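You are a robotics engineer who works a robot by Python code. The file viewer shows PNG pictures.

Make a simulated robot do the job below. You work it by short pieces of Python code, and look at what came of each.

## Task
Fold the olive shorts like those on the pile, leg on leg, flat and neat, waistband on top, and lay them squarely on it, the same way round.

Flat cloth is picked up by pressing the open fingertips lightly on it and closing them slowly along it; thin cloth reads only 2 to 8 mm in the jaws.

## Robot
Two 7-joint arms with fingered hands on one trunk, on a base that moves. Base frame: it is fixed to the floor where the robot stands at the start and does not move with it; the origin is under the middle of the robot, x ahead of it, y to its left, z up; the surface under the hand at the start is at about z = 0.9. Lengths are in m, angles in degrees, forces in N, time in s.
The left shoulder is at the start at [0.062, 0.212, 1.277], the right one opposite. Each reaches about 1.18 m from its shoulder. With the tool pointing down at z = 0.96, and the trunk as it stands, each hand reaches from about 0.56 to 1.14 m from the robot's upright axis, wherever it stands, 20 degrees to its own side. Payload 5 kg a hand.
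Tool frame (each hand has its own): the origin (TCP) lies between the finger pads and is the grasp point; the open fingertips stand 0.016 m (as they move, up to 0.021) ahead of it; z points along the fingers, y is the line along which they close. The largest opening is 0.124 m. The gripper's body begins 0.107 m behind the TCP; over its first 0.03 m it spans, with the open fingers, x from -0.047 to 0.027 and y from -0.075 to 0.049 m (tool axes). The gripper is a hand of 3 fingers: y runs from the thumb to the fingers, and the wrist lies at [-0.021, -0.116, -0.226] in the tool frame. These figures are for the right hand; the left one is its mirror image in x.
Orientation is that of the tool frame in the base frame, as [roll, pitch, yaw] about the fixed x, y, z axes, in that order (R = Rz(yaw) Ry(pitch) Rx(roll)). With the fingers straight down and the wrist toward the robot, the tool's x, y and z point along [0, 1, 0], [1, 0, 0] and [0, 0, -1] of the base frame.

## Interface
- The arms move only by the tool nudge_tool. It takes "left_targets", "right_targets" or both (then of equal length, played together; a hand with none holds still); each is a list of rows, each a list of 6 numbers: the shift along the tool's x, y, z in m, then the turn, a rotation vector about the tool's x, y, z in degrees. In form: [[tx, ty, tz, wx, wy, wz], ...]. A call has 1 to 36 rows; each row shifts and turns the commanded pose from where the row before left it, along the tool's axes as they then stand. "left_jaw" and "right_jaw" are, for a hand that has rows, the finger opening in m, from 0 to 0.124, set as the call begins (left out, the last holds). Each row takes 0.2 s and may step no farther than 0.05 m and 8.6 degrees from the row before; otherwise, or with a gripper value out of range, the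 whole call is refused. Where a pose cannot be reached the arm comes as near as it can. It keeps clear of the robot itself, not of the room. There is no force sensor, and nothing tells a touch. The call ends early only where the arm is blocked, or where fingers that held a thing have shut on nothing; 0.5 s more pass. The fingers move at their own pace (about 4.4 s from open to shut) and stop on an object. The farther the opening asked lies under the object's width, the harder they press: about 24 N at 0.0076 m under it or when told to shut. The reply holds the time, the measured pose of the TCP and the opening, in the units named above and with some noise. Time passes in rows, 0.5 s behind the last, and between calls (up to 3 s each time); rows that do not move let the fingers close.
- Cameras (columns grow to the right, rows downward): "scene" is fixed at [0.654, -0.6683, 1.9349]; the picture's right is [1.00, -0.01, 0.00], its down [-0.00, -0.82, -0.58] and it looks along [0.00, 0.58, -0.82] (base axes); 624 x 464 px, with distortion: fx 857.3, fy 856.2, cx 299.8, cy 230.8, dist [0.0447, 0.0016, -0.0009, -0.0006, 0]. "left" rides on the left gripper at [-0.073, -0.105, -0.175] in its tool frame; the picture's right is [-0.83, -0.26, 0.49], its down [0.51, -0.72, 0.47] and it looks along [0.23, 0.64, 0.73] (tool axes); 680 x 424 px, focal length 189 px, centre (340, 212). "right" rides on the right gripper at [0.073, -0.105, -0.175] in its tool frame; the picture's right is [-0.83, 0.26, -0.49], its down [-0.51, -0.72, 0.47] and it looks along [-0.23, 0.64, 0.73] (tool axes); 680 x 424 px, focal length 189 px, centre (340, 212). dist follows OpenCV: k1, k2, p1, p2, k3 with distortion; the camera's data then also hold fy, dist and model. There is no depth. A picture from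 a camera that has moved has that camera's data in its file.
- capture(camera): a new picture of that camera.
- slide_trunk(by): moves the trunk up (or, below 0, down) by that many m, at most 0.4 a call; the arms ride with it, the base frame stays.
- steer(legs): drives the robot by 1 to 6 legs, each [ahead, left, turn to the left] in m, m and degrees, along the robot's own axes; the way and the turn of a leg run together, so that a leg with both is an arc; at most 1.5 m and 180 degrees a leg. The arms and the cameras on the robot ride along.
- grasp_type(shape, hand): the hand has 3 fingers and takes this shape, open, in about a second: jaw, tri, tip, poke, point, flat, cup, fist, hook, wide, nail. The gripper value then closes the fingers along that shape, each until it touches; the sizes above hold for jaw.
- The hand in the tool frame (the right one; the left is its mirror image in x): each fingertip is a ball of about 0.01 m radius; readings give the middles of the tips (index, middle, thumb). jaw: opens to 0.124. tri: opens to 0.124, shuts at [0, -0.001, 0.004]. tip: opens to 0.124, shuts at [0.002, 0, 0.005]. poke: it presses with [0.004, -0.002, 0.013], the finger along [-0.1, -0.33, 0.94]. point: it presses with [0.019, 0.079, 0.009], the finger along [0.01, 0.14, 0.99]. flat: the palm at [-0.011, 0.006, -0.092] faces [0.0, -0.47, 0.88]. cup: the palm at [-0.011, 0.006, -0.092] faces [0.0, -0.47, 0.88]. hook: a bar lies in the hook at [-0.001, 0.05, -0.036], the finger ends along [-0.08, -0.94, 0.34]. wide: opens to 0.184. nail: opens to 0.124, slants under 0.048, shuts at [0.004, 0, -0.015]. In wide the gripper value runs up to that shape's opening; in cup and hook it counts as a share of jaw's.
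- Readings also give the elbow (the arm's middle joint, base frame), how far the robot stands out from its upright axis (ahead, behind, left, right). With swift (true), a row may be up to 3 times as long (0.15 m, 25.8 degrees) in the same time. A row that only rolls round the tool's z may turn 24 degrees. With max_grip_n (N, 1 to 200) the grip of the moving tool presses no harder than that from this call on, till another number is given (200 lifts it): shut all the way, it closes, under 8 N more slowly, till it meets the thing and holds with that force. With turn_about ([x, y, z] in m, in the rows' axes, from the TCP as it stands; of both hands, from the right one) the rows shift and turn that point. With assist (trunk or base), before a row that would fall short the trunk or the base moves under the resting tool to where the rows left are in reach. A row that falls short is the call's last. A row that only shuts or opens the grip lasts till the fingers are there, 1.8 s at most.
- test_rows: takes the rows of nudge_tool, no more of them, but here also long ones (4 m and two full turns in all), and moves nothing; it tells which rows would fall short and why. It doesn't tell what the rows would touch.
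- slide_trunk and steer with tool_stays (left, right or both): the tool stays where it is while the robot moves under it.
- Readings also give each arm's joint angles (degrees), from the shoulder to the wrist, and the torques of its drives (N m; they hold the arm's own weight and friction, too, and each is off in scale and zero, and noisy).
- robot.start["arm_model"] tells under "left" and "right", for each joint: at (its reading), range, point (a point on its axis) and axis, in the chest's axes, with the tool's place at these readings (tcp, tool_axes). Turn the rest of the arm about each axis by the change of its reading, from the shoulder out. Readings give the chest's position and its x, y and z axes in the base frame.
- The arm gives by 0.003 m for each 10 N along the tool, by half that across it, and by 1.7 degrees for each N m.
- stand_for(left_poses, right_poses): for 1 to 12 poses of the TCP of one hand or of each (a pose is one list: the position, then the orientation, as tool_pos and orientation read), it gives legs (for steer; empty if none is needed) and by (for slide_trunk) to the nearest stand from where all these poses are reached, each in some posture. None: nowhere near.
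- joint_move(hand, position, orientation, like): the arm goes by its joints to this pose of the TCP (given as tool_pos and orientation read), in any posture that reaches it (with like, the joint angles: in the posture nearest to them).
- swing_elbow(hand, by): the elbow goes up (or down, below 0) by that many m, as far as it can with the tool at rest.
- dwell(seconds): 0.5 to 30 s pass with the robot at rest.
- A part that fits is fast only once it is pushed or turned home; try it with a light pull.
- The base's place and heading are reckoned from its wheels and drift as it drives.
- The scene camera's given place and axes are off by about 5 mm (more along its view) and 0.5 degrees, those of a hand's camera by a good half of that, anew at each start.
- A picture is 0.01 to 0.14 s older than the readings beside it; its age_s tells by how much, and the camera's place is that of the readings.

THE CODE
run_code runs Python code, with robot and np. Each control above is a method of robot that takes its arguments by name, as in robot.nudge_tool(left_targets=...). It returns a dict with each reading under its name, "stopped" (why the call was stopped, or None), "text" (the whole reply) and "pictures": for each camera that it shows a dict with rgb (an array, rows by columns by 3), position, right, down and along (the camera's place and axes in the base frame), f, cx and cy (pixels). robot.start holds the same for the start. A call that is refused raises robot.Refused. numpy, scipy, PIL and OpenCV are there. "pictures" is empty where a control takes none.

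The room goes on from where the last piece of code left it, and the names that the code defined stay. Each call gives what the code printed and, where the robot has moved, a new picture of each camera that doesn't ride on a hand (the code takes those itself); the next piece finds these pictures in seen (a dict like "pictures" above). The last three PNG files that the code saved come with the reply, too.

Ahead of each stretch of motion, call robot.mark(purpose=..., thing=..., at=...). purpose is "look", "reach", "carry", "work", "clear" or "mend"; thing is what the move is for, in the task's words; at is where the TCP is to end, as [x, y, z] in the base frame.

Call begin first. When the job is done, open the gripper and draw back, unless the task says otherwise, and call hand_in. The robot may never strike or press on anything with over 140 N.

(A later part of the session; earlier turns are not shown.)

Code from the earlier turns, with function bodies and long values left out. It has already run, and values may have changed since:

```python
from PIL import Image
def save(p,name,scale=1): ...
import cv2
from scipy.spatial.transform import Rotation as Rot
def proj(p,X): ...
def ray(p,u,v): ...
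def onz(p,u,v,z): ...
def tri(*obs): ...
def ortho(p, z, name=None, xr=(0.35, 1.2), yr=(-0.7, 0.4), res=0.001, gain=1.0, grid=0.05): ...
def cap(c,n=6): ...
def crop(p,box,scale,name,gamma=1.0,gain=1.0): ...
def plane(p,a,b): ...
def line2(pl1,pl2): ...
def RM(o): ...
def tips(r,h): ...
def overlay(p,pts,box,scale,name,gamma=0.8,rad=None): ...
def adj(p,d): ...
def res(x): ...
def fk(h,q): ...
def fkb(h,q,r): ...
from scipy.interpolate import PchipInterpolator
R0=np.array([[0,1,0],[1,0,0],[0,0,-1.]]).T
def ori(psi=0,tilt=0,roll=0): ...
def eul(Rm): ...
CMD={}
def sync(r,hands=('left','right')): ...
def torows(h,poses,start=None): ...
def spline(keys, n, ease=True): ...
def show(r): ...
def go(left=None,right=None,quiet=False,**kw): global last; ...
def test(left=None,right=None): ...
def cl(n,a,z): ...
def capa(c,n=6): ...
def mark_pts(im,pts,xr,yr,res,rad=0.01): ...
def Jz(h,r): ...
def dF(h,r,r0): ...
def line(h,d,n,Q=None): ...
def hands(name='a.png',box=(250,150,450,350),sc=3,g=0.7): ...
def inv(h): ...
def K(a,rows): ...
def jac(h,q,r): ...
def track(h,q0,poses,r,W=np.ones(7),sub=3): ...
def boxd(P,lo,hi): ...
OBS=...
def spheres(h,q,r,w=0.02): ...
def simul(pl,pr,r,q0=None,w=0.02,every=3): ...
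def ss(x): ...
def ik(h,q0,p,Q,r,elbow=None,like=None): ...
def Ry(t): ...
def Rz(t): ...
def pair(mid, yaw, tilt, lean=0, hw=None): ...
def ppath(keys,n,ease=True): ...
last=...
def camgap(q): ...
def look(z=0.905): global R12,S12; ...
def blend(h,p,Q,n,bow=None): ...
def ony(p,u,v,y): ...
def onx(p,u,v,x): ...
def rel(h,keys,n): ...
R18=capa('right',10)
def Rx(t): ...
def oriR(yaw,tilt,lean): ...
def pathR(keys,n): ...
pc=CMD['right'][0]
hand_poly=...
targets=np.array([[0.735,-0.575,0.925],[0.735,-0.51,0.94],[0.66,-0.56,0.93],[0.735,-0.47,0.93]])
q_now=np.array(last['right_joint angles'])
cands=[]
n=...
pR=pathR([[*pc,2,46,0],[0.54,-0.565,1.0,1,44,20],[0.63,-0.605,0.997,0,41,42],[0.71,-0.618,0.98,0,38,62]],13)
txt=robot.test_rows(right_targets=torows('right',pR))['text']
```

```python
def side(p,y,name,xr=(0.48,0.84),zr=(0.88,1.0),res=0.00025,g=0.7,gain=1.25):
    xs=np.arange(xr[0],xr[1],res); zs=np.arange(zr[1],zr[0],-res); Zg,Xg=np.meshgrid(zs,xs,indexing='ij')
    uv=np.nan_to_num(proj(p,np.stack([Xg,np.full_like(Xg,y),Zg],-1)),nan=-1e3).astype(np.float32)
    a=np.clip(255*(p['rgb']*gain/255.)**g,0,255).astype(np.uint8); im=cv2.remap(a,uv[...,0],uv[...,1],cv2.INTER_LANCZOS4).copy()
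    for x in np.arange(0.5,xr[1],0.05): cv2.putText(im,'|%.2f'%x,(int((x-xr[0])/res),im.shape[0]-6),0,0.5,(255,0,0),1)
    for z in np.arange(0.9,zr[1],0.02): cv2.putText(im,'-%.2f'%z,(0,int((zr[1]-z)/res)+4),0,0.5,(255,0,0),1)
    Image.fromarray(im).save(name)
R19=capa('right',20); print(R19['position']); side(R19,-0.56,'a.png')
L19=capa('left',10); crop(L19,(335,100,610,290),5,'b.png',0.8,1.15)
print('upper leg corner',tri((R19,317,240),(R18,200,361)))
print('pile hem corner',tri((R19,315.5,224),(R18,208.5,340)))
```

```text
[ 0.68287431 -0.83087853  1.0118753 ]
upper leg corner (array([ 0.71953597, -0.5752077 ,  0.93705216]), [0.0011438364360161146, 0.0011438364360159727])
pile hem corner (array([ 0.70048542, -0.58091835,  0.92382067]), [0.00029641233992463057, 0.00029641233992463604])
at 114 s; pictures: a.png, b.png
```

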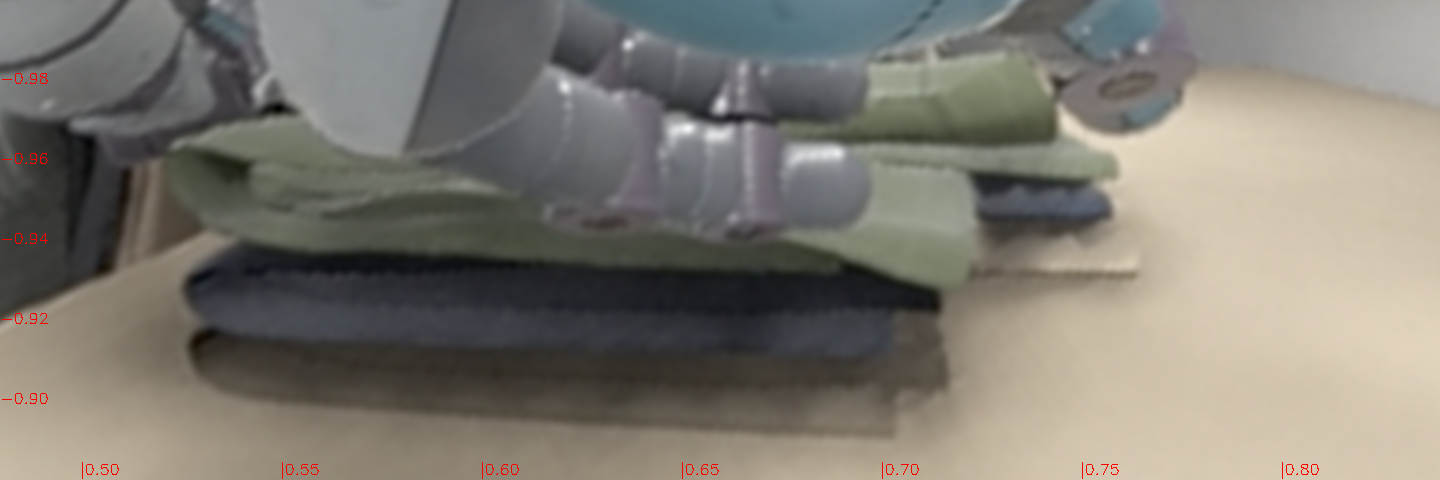

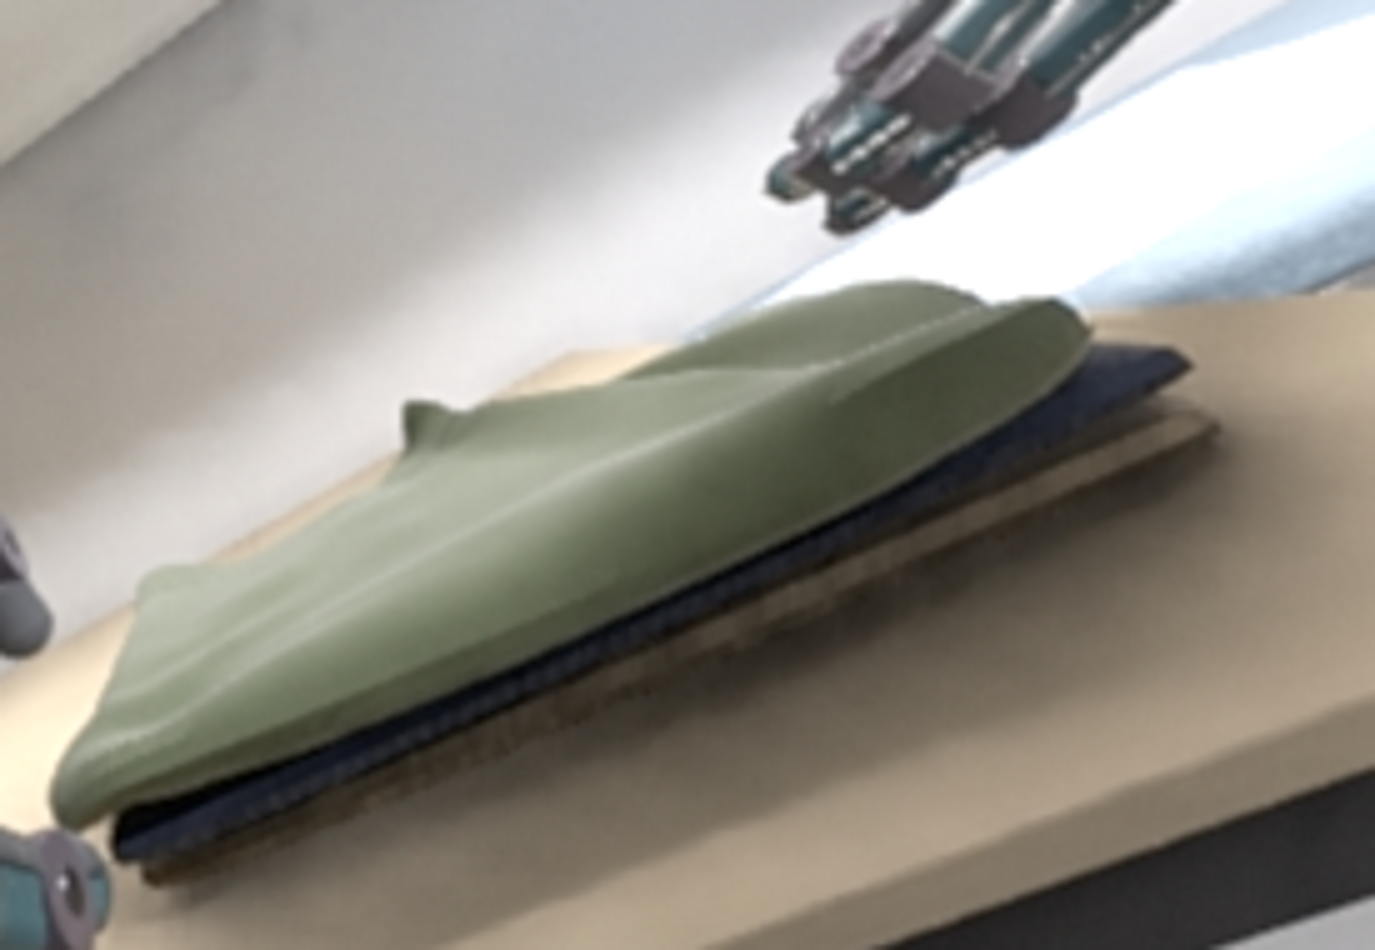

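```python
pc=CMD['right'][0]; lc=CMD['left'][0]
pR=pathR([[*pc,0,38,62],[0.675,-0.625,1.04,0,41,46],[0.61,-0.60,1.10,0,46,25],[0.55,-0.57,1.14,0,50,5]],15)
pL=spline([[*lc,2,46,0],[0.452,-0.275,1.03,0,43,0],[0.445,-0.25,1.07,-3,40,0]],15)
simul(pL,pR,last,w=0.1,every=3)
txt=robot.test_rows(left_targets=torows('left',pL),right_targets=torows('right',pR))['text']; print(txt[:300])
if txt.startswith('every'):
    robot.mark(purpose='clear',thing='hands away from the pile',at=[0.55,-0.57,1.14])
    r=go(pL,pR,left_jaw=0.124,right_jaw=0.124)
    R20=capa('right',10); L20=capa('left',10); S20=capa('scene',4)
    crop(R20,(0,0,680,424),2,'a.png',0.75,1.1); crop(L20,(0,0,680,424),2,'b.png',0.75,1.1)
    xr=(0.44,0.86);yr=(-0.65,-0.2)
    Image.fromarray(np.hstack([ortho(R20,0.945,xr=xr,yr=yr,res=0.0006,gain=1.3),ortho(L20,0.945,xr=xr,yr=yr,res=0.0006,gain=1.3)])).save('c.png')
```

```text
0 [ 23   8 -70 120 -62 -83  62] [0.11 0.12 0.9 ] 0.000 [ 72  59 -73  52 -37  89 -17] [ 0.24 -0.72  1.24] 0.000  | 0.112 thumbbase-table | 0.081 knuckle-pile | arms 0.198 wrist-upper
3 [ 23   8 -69 123 -60 -84  59] [0.12 0.12 0.9 ] 0.000 [ 75  66 -74  65 -43  82 -10] [ 0.2  -0.75  1.28] 0.000  | 0.127 thumbbase-table | 0.104 knuckle-pile | arms 0.211 wrist-upper
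6 [ 24   8 -68 126 -57 -85  56] [0.12 0.12 0.9 ] 0.000 [ 80  75 -76  84 -56  74   3] [ 0.15 -0.78  1.32] 0.000  | 0.147 elbow-clothes | 0.133 wrist-shelf | arms 0.229 wrist-upper
9 [ 24   8 -67 130 -54 -87  52] [0.13 0.13 0.9 ] 0.000 [ 85  82 -76 104 -75  72  21] [ 0.1  -0.8   1.35] 0.000  | 0.145 elbow-clothes | 0.167 knuckle-pile | arms 0.243 wrist-upper
12 [ 25   8 -66 133 -50 -88  49] [0.13 0.13 0.91] 0.000 [ 87  84 -76 117 -89  76  33] [ 0.08 -0.8   1.35] 0.000  | 0.140 elbow-clothes | 0.191 knuckle-pile | arms 0.250 wrist-upper
14 [ 25   9 -65 134 -49 -88  48] [0.13 0.13 0.91] 0.000 [ 88  84 -75 121 -94  79  38] [ 0.08 -0.8   1.36] 0.000  | 0.138 elbow-clothes | 0.201 knuckle-pile | arms 0.252 wrist-upper
every row is in reach
left fingertips at the last pose, as now bent (base frame): [[0.472, -0.258, 1.087], [0.473, -0.235, 1.087], [0.421, -0.248, 1.046]]
right fingertips at the last pose, as now bent (base frame): [[0.533, -0.575, 1.113], [0.533, -0.552, 1.115], [0.574, -0.572, 1.165]]
stopped None t 117.7 base [-0.021, -0.1184, -0.1] chest [-0.0238, -0.1202, 1.3691]
left [0.4449, -0.2489, 1.0703] [140.1, 0.1, 86.9] w 0.1237 err mm [-0.1  1.1  0.3] 
   q [25.4, 9.1, -65.0, 134.4, -48.3, -88.5, 47.9] 
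   tq [20.17, -6.94, 7.2, 16.15, -1.04, 0.88, 0.16] elbow [0.135, 0.1351, 0.9079] 
   tips [[-0.0087, 0.0708, 0.0043], [0.0158, 0.0708, 0.0055], [-0.0001, -0.0717, 0.0023]]
right [0.5491, -0.5698, 1.142] [-129.8, 4.9, -89.9] w 0.1163 err mm [-0.9  0.2  2. ] 
   q [87.7, 84.3, -75.0, 121.6, -94.0, 79.1, 37.6] 
   tq [27.65, 9.54, 11.46, -1.5, -0.24, -0.43, -0.69] elbow [0.076, -0.805, 1.3571] 
   tips [[0.0078, 0.0662, 0.0066], [-0.0161, 0.0724, 0.0042], [0.0004, -0.0731, 0.002]]
at 118 s; pictures: scene, a.png, b.png, c.png
```

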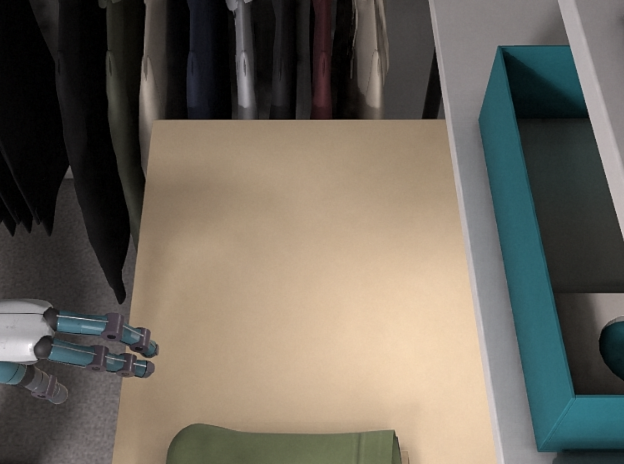

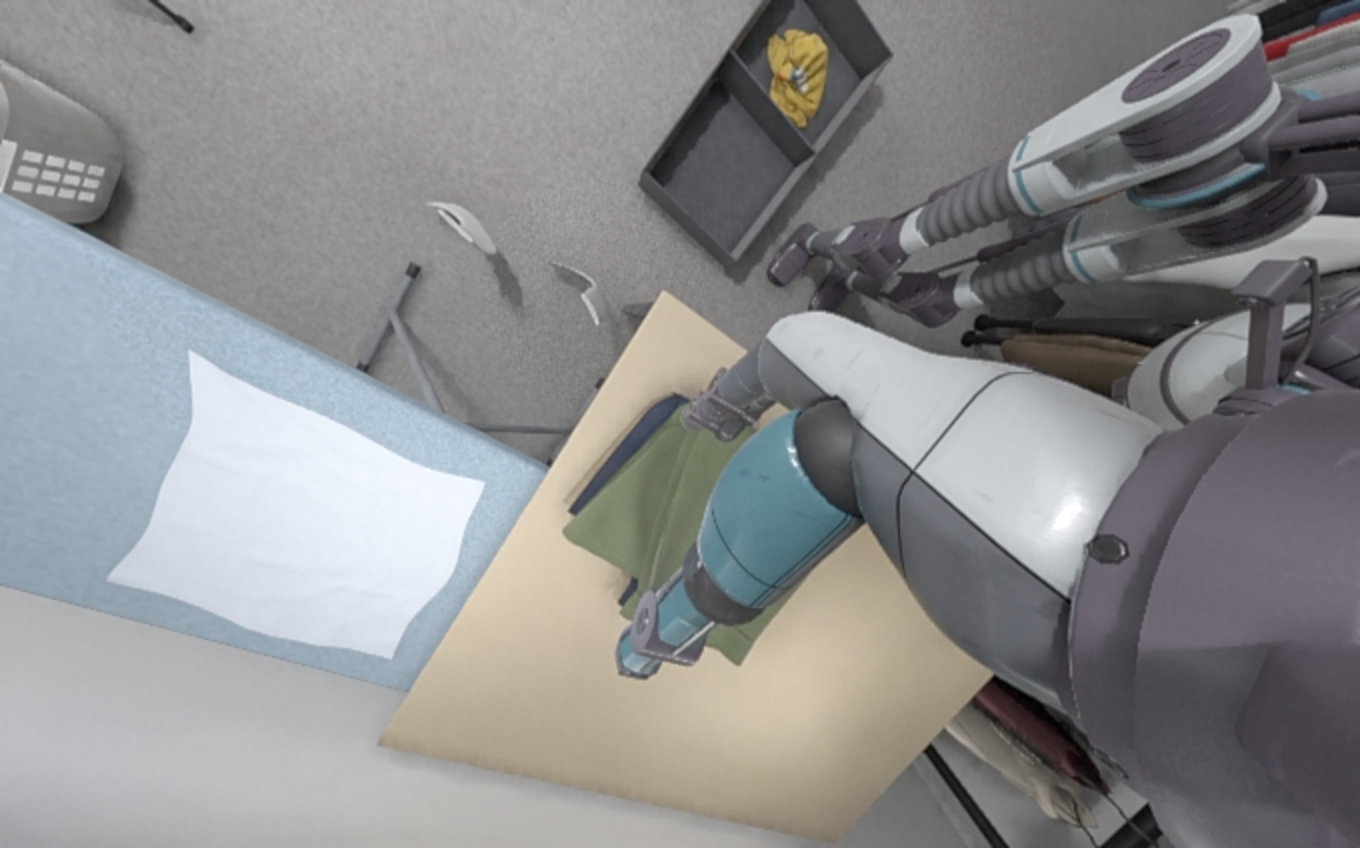

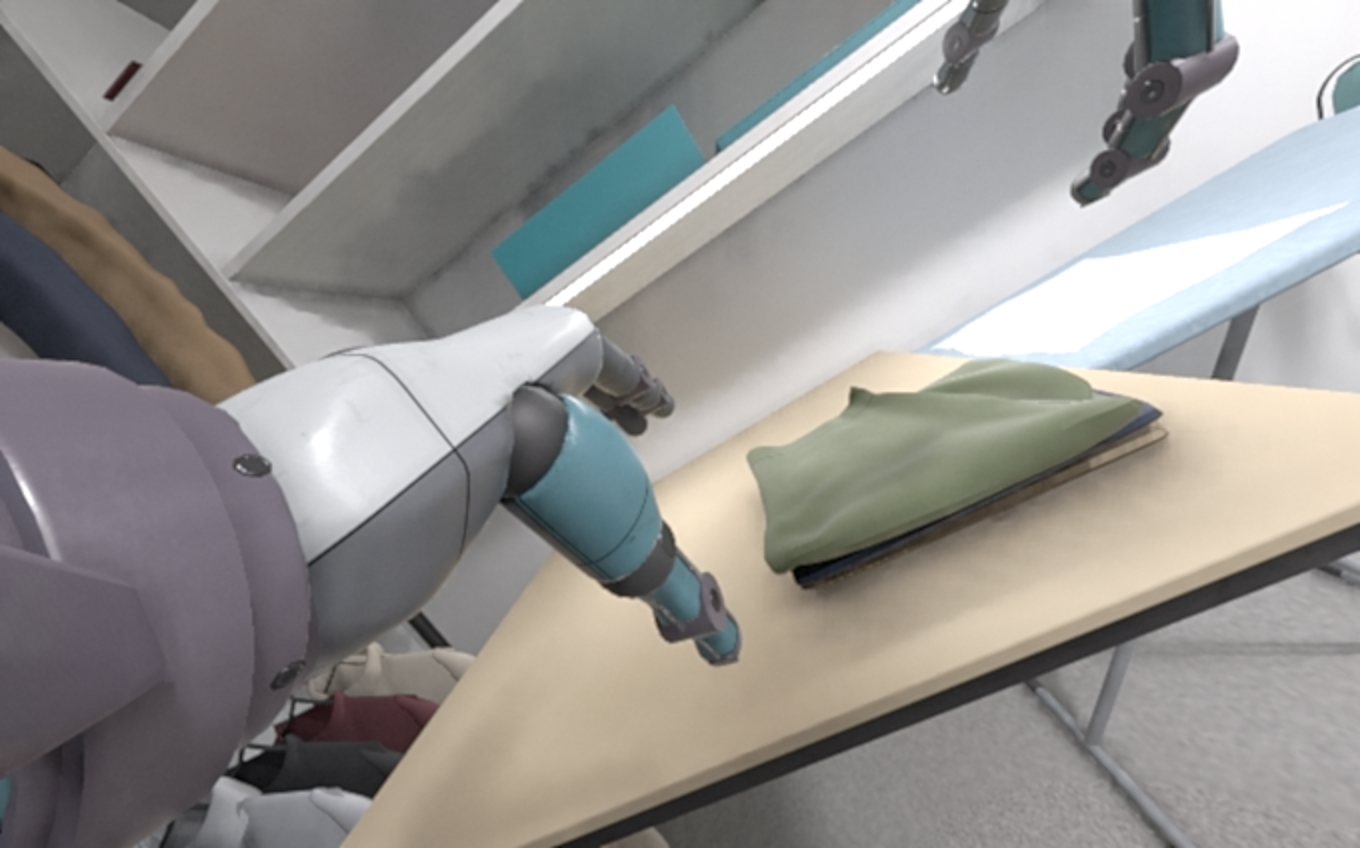

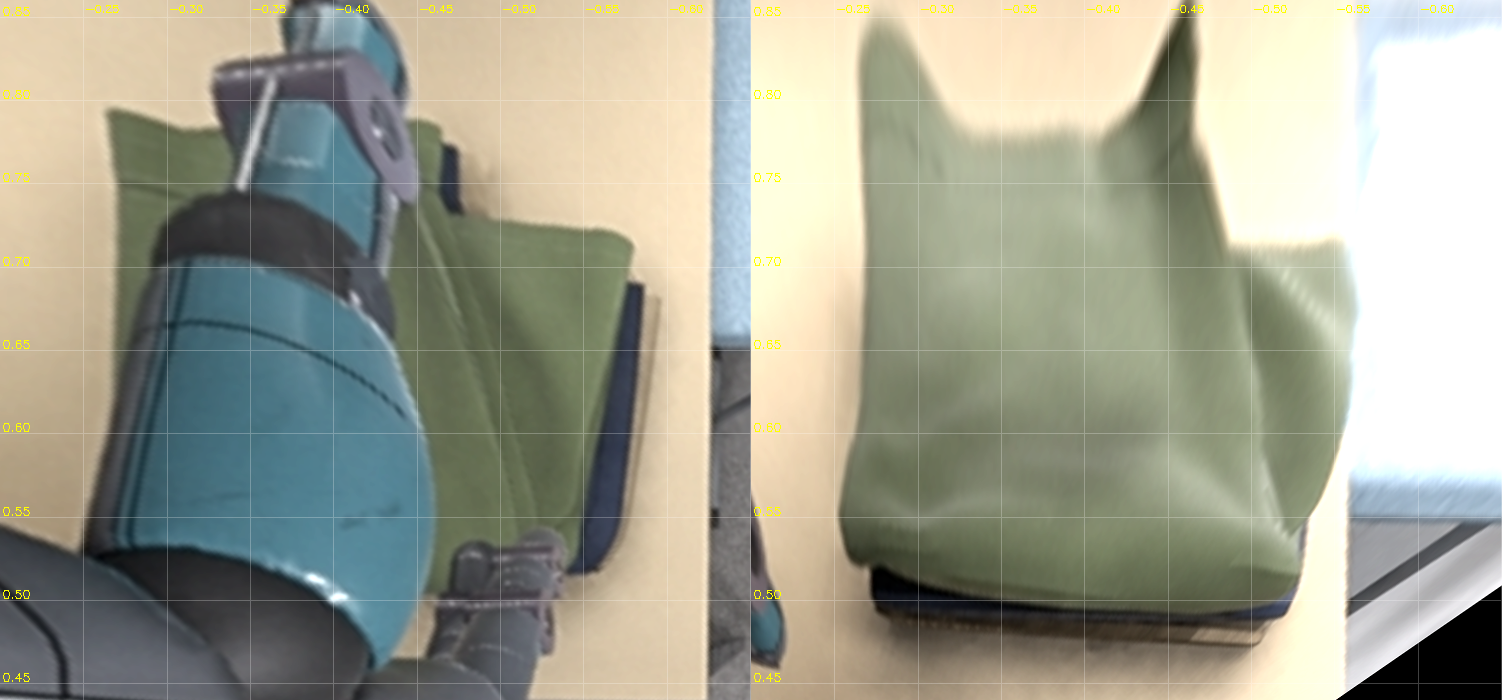

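```python
from PIL import Image
r = robot.capture(camera="scene")
p = r["pictures"]["scene"]
im = Image.fromarray(np.asarray(p["rgb"]).astype(np.uint8))
im = im.resize((im.width*2, im.height*2), Image.LANCZOS)
im.save("final_scene.png")
print(r["text"][:1500])
```

```text
taken
at 120 s; pictures: final_scene.png
```

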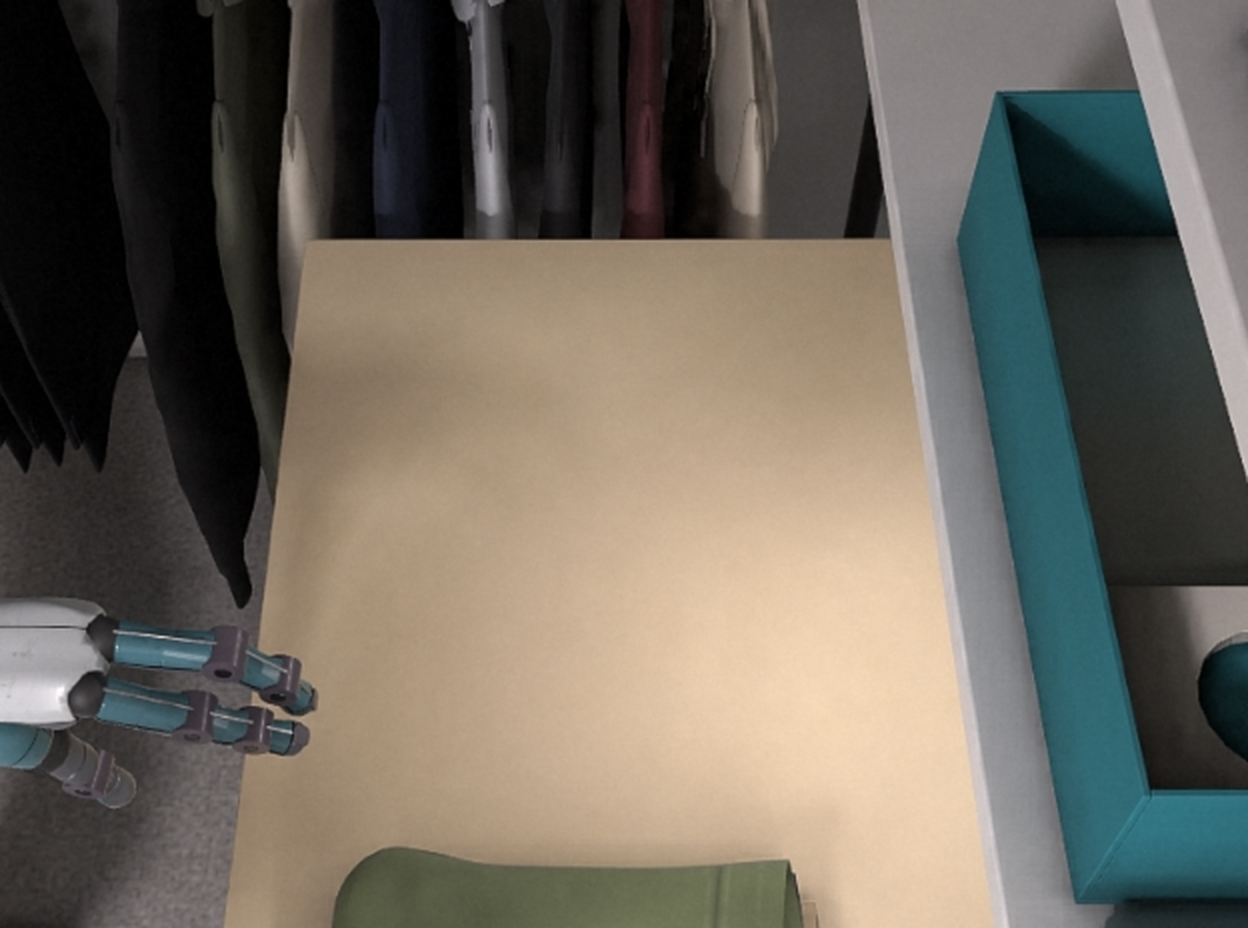

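```python
for c in ["left","right"]:
    r = robot.capture(camera=c)
    p = r["pictures"][c]
    im = Image.fromarray(np.asarray(p["rgb"]).astype(np.uint8))
    im = im.resize((im.width*2, im.height*2), Image.LANCZOS)
    im.save(f"final_{c}.png")
    print(c, p["position"], p["along"])
```

```text
left [ 0.2476 -0.3124  1.1365] [ 0.9718  0.1805 -0.1518]
right [ 0.4819 -0.6589  1.3286] [ 0.1488  0.3138 -0.9378]
at 123 s; pictures: final_left.png, final_right.png
```

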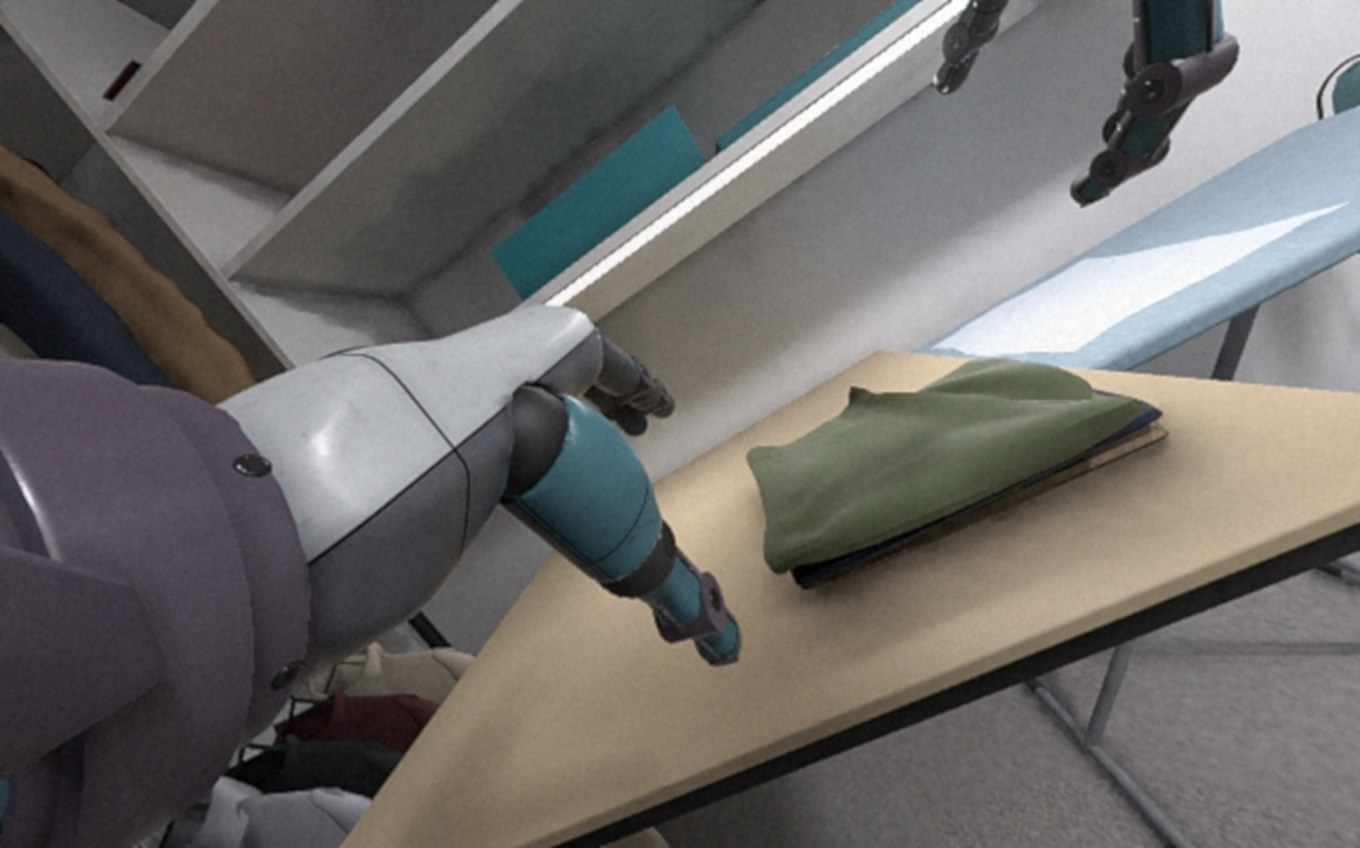

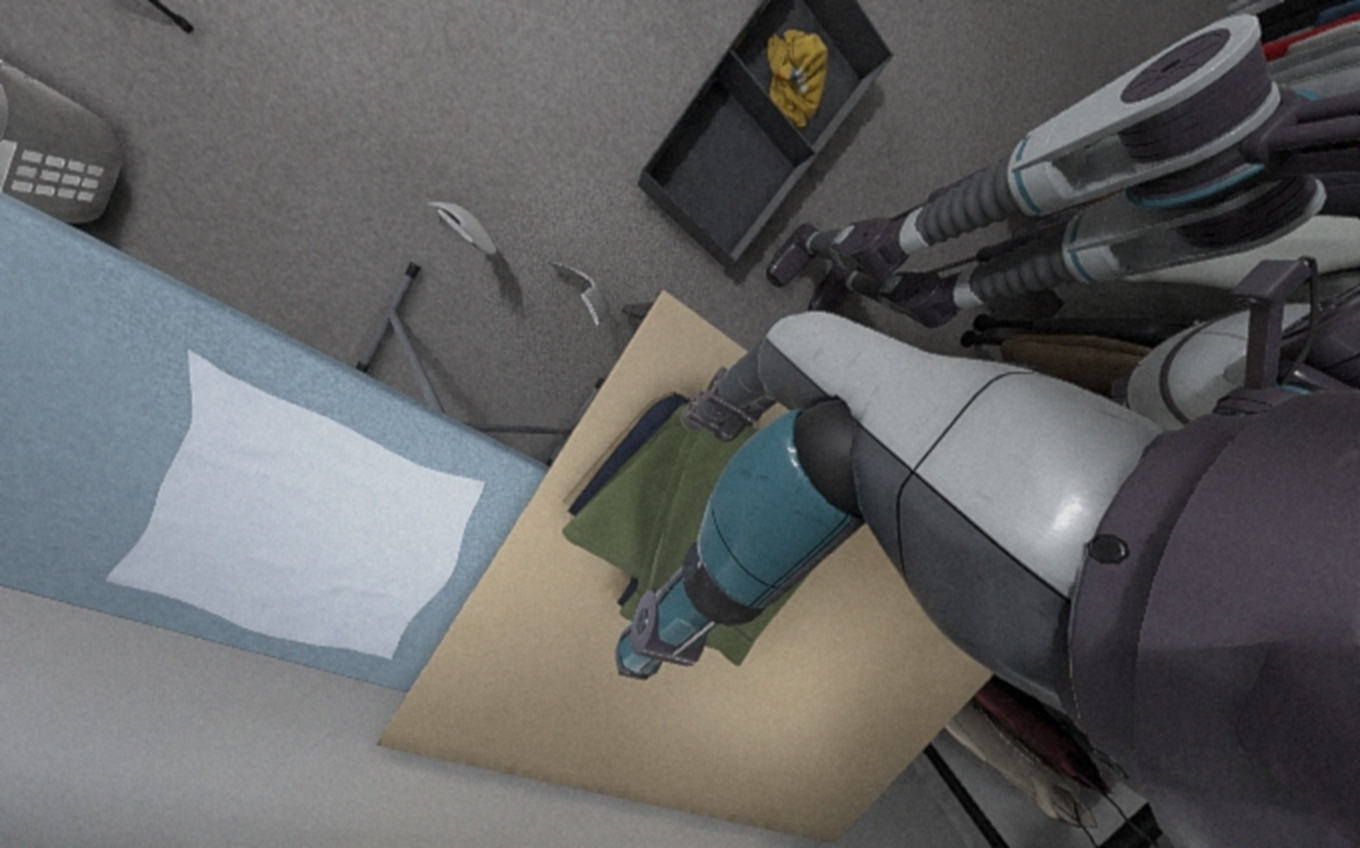

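Request:
hand_in()

```text
Handed in.
```

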